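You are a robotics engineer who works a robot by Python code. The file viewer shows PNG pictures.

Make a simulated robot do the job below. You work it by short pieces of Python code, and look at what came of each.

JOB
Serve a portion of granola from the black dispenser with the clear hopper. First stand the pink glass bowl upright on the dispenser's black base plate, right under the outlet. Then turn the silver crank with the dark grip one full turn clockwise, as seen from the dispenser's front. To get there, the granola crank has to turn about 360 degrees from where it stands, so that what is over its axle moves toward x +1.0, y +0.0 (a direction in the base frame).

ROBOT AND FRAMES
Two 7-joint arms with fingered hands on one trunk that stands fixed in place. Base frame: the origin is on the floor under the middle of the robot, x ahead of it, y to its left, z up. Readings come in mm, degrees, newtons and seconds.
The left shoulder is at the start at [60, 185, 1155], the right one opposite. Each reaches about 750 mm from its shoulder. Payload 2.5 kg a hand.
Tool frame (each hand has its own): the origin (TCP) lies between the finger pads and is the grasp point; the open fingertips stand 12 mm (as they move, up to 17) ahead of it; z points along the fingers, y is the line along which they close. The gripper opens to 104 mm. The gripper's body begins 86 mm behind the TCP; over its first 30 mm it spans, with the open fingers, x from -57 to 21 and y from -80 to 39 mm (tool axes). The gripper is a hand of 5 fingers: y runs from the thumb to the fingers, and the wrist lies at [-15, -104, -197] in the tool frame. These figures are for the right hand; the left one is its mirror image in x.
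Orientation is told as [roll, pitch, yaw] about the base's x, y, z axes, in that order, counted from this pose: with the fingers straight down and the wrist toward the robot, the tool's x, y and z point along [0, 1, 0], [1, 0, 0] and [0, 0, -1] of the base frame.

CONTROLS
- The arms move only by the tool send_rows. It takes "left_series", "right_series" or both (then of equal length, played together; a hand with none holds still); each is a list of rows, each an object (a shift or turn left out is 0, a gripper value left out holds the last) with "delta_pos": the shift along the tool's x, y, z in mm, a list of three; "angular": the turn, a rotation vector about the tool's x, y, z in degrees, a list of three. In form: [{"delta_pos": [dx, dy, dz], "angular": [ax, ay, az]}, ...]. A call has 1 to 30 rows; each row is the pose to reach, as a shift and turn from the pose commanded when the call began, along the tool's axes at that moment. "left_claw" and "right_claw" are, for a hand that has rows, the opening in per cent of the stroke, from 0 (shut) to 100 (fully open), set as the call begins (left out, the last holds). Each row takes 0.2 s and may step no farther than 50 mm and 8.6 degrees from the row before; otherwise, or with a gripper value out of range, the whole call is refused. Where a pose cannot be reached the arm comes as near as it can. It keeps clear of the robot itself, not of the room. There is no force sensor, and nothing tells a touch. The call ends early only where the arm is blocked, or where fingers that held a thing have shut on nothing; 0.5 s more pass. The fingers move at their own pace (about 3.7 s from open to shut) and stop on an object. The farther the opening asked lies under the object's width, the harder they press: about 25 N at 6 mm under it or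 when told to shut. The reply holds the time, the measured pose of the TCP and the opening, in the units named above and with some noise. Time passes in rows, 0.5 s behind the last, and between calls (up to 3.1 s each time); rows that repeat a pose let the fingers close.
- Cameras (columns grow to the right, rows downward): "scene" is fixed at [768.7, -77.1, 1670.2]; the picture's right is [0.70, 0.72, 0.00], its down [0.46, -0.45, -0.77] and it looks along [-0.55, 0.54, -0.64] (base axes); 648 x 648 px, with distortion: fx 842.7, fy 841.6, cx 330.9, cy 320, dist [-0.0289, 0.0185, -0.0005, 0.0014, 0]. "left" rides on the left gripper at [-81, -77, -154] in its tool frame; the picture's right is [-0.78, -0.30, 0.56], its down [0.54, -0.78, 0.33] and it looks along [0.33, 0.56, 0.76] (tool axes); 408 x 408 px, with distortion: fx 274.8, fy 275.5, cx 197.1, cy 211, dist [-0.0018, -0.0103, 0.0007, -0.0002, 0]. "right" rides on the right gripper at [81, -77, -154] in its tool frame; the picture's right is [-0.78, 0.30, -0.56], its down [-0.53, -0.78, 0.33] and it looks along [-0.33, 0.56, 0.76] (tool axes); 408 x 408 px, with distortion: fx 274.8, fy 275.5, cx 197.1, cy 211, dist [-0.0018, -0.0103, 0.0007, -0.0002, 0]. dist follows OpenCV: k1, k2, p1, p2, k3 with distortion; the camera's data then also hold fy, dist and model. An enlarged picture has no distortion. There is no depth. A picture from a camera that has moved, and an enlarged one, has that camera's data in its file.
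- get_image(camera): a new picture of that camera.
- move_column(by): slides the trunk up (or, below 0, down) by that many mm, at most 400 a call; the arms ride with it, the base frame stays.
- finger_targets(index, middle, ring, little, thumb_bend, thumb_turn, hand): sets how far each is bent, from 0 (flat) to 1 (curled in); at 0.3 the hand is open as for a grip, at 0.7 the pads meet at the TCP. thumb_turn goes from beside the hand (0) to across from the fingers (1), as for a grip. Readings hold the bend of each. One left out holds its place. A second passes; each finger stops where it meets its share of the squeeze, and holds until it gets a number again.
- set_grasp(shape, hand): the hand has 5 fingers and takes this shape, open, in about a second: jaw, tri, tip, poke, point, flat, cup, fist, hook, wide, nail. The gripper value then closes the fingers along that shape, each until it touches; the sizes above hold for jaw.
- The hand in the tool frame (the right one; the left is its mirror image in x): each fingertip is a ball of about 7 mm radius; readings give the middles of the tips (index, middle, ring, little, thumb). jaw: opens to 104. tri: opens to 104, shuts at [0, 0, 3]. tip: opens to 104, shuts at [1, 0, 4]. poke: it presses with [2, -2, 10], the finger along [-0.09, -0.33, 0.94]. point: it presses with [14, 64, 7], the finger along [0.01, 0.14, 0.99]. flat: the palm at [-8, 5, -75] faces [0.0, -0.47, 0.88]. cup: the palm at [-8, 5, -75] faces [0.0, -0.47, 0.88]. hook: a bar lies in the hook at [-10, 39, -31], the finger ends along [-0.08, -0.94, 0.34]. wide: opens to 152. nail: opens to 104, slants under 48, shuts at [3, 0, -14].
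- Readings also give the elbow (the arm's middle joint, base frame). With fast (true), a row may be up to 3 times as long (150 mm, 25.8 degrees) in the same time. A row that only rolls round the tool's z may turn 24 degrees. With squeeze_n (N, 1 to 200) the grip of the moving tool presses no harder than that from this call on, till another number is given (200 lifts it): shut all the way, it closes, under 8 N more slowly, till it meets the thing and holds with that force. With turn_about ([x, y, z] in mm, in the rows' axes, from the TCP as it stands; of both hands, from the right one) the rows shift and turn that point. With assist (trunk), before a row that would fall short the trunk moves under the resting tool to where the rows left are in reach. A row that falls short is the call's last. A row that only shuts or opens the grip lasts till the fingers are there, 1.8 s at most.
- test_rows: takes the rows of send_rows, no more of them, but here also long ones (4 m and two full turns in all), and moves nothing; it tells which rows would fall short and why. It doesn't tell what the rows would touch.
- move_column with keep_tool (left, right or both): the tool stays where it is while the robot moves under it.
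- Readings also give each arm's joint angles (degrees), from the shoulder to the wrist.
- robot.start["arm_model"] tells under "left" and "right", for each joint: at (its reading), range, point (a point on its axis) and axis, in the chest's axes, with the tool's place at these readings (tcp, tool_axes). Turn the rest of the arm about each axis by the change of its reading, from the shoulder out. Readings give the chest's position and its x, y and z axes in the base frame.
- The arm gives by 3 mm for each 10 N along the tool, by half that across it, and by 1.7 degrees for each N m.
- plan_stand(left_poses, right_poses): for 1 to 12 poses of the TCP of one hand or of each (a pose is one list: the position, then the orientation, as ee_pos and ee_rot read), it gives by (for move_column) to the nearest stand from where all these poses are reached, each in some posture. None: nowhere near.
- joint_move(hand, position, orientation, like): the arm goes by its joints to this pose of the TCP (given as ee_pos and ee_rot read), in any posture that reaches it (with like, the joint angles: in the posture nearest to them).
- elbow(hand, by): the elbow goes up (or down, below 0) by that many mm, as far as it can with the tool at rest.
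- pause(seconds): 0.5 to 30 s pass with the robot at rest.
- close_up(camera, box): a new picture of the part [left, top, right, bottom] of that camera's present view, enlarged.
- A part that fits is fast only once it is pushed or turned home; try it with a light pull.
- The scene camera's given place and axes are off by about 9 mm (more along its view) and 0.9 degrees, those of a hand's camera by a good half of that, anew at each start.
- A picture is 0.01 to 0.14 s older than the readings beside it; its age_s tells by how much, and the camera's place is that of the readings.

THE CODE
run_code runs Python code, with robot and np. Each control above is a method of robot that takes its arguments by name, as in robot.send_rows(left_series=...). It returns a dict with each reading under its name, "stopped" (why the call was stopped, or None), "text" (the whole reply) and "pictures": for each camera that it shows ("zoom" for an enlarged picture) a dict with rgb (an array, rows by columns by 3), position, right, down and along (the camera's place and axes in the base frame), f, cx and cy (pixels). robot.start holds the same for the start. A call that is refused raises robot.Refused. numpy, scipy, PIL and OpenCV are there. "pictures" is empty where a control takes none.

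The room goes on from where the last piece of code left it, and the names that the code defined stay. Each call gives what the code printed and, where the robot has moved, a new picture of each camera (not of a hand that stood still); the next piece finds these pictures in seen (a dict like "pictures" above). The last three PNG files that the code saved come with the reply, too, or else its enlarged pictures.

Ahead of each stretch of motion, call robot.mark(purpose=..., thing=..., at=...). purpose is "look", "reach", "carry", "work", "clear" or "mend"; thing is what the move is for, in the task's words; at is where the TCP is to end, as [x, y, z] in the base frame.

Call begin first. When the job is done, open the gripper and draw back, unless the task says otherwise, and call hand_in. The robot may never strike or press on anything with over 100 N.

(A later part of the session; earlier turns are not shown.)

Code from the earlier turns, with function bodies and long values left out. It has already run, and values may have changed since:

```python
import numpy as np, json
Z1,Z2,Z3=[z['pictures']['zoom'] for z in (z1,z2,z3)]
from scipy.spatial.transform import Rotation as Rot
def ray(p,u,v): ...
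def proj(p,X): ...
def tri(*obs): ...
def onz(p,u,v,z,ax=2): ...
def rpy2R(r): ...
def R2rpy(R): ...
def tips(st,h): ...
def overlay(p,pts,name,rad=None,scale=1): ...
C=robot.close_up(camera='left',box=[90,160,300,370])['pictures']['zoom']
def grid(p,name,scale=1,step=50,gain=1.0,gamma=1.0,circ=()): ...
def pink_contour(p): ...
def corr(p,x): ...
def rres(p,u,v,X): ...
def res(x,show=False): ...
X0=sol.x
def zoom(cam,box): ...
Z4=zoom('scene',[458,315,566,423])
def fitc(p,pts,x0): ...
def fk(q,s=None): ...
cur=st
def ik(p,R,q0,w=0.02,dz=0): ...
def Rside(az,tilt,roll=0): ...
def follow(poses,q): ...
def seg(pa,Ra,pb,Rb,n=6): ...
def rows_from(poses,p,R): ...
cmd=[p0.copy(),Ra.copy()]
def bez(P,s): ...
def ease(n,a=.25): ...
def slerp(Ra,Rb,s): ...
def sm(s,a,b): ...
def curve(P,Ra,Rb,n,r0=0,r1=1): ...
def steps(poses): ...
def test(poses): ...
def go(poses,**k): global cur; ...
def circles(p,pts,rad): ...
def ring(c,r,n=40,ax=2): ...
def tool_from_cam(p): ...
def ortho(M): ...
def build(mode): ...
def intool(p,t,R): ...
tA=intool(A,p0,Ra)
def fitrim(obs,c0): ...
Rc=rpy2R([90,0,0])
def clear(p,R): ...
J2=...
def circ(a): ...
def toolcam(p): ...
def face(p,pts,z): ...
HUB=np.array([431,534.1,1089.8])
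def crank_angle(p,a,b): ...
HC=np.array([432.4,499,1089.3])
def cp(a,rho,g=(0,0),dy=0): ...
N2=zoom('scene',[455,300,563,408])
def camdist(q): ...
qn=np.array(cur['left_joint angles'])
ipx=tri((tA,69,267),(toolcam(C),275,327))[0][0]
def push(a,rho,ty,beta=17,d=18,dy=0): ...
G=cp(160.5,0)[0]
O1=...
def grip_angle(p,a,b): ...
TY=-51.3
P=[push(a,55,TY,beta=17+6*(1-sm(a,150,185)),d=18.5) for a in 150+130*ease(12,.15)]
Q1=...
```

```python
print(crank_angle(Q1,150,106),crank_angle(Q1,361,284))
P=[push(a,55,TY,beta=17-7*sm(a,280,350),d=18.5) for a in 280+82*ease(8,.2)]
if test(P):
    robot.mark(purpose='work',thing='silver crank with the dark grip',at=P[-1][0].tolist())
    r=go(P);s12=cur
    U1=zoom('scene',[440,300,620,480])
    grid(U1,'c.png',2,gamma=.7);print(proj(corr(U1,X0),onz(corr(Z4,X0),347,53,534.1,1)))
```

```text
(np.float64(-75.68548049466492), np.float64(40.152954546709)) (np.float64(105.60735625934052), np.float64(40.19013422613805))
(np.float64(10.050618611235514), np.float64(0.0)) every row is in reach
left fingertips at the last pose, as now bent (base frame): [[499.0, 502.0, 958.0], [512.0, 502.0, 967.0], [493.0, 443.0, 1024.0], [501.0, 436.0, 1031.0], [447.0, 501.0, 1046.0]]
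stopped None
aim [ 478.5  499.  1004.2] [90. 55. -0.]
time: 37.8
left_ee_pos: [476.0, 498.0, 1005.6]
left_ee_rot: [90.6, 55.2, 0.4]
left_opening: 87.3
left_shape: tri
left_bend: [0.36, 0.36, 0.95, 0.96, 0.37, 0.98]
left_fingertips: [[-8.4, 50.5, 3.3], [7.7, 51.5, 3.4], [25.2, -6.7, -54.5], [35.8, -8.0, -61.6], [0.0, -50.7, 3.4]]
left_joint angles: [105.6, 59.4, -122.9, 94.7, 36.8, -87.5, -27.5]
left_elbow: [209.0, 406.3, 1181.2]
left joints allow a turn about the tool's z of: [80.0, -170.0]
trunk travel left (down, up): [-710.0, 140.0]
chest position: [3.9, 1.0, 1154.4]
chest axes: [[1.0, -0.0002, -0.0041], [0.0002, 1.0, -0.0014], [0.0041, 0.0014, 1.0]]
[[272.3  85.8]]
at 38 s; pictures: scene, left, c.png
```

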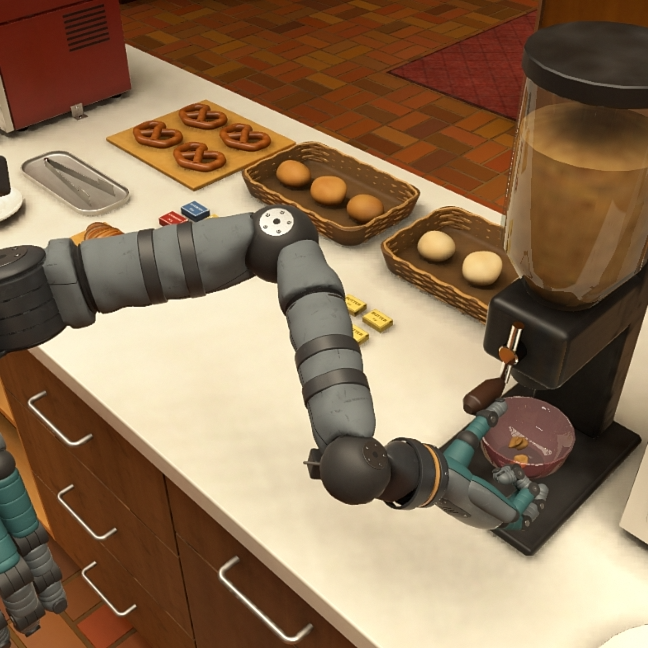

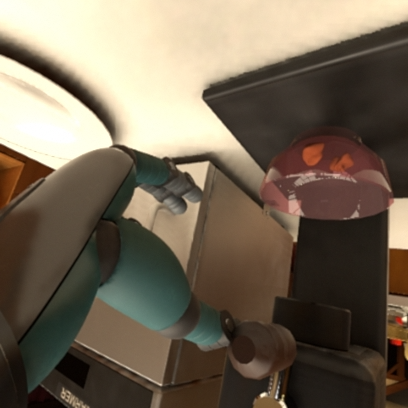

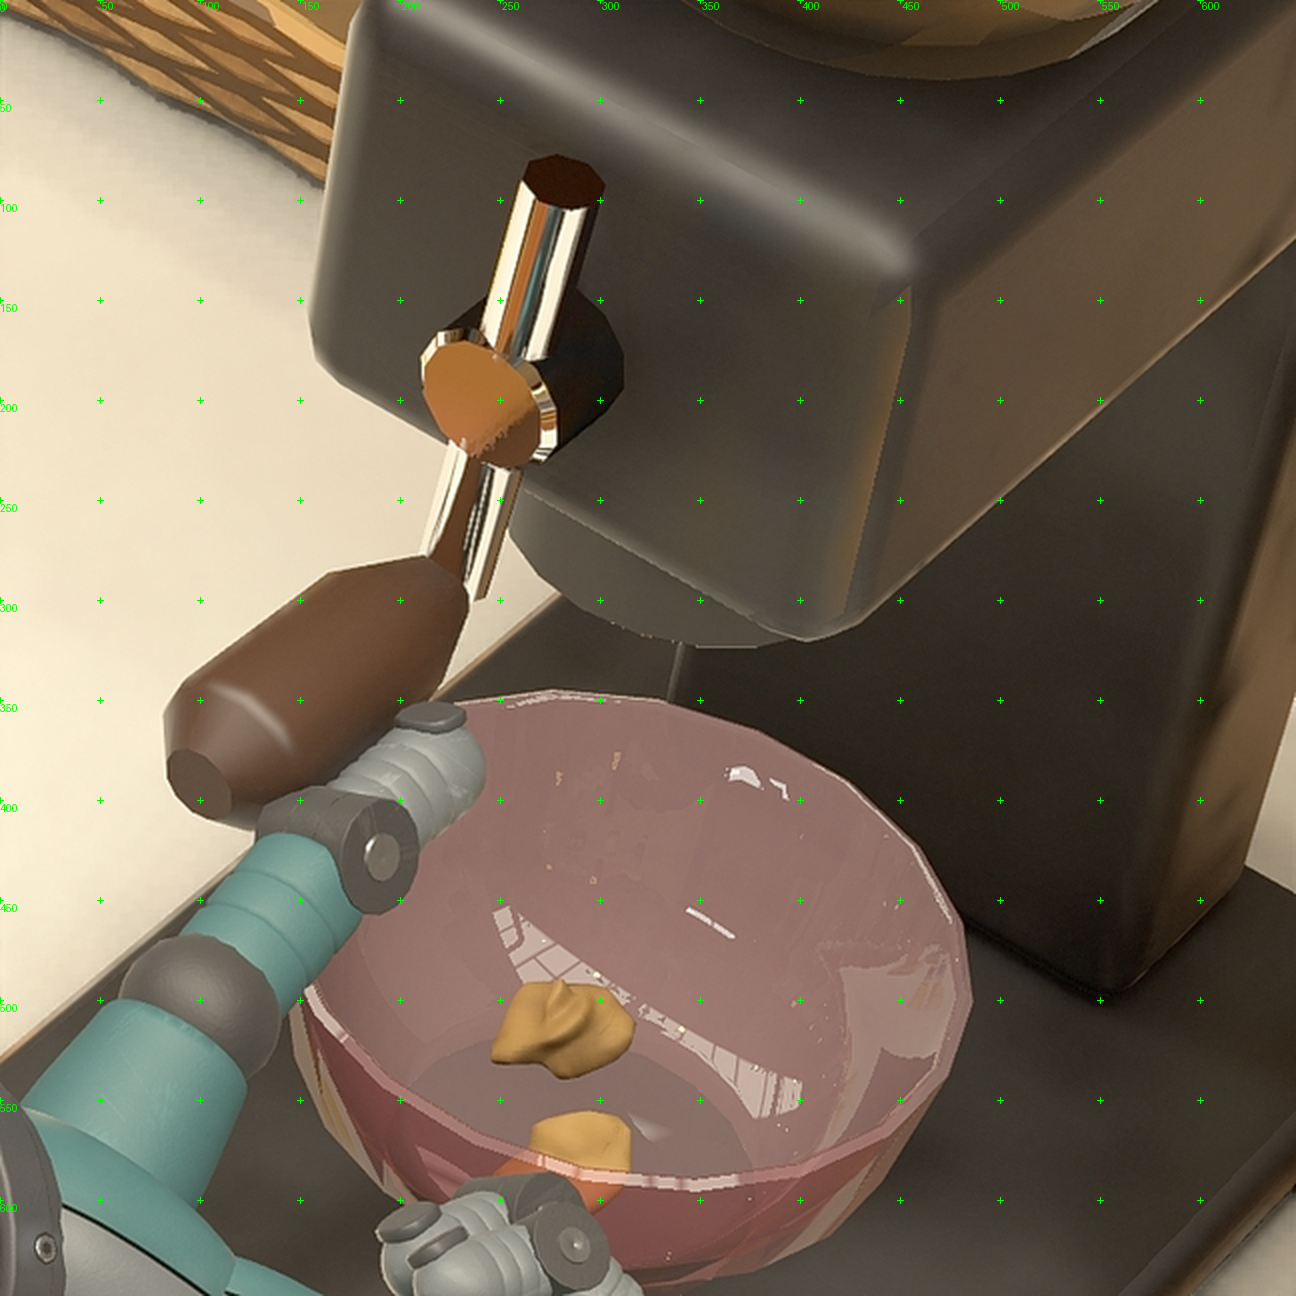

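```python
print(crank_angle(U1,282,91))
pe=cmd[0]+[5,-115,20];Re=Rot.from_euler('z',-22,degrees=True).as_matrix()@cmd[1]
P=curve([cmd[0],cmd[0]+[22,-6,-4],cmd[0]+[15,-60,0],pe],cmd[1],Re,8,.15,1)
print([(round(q[5]),round(camdist(q))) for q,e in follow(P,np.array(cur['left_joint angles']))])
if test(P):
    robot.mark(purpose='clear',thing='silver crank with the dark grip',at=pe.tolist())
    r=go(P)
    V1=zoom('scene',[400,300,648,548]);grid(V1,'c.png',2,gamma=.7,circ=circles(V1,ring([431.5,604.8,924.6],58.3),.4))
```

```text
(np.float64(4.169202084989886), np.float64(39.95565581684757))
[(-86, 99), (-87, 100), (-87, 99), (-88, 99), (-88, 99), (-88, 98), (-89, 97), (-89, 97)]
(np.float64(19.58097225965923), np.float64(5.083370831190975)) every row is in reach
left fingertips at the last pose, as now bent (base frame): [[504.0, 378.0, 978.0], [516.0, 373.0, 987.0], [475.0, 326.0, 1044.0], [481.0, 316.0, 1051.0], [455.0, 397.0, 1066.0]]
stopped None
aim [ 483.5  384.  1024.2] [ 90.  55. -22.]
time: 39.8
left_ee_pos: [480.9, 384.1, 1023.2]
left_ee_rot: [90.1, 54.8, -21.9]
left_opening: 88.9
left_shape: tri
left_bend: [0.36, 0.36, 0.95, 0.96, 0.36, 0.98]
left_fingertips: [[-8.4, 50.5, 3.3], [7.7, 51.5, 3.4], [25.2, -6.7, -54.5], [35.8, -8.0, -61.6], [-0.2, -52.3, 2.8]]
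left_joint angles: [109.4, 59.6, -121.9, 118.7, 32.4, -90.3, -27.9]
left_elbow: [209.3, 408.2, 1196.2]
left joints allow a turn about the tool's z of: [110.0, -240.0]
trunk travel left (down, up): [-710.0, 140.0]
chest position: [3.0, 0.9, 1156.1]
chest axes: [[1.0, 0.0, -0.0034], [0.0, 1.0, -0.0013], [0.0034, 0.0013, 1.0]]
at 40 s; pictures: scene, left, c.png
```

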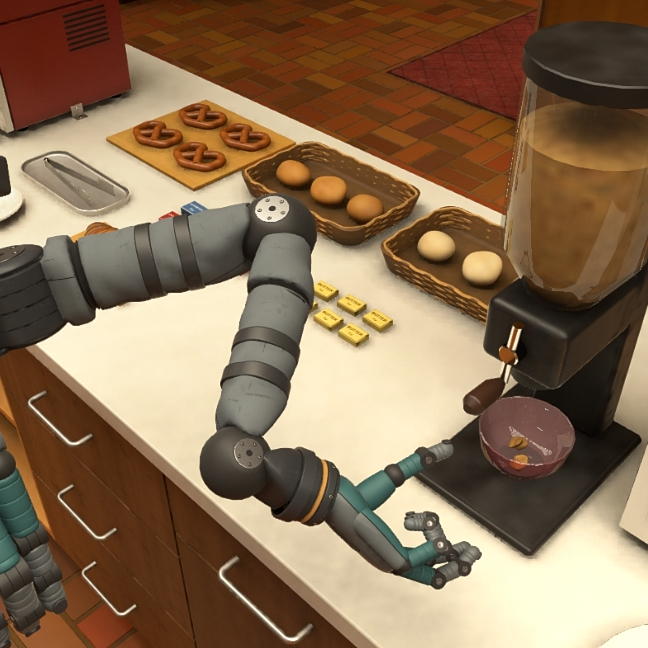

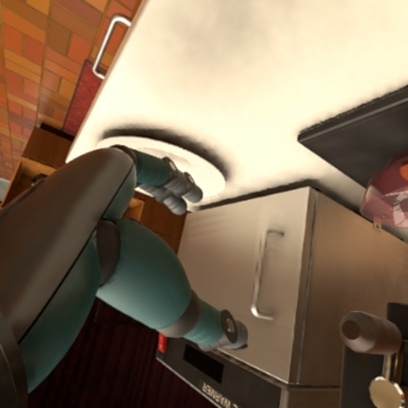

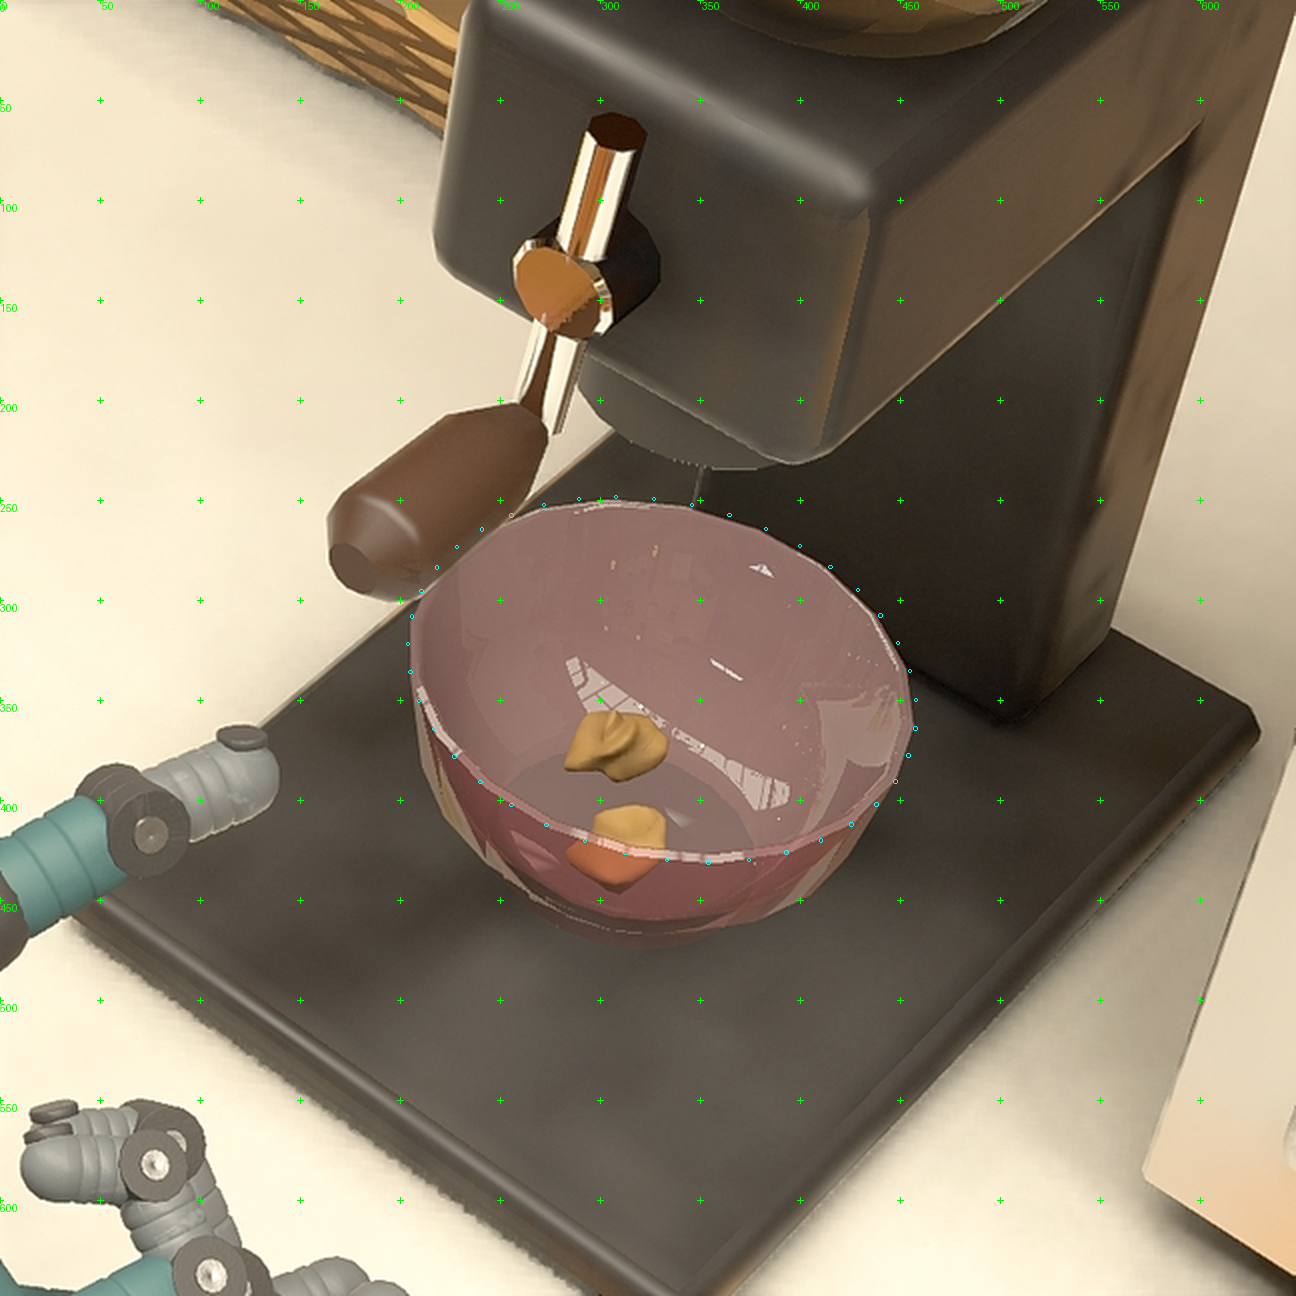

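Request:
hand_in()

```text
Handed in.
```

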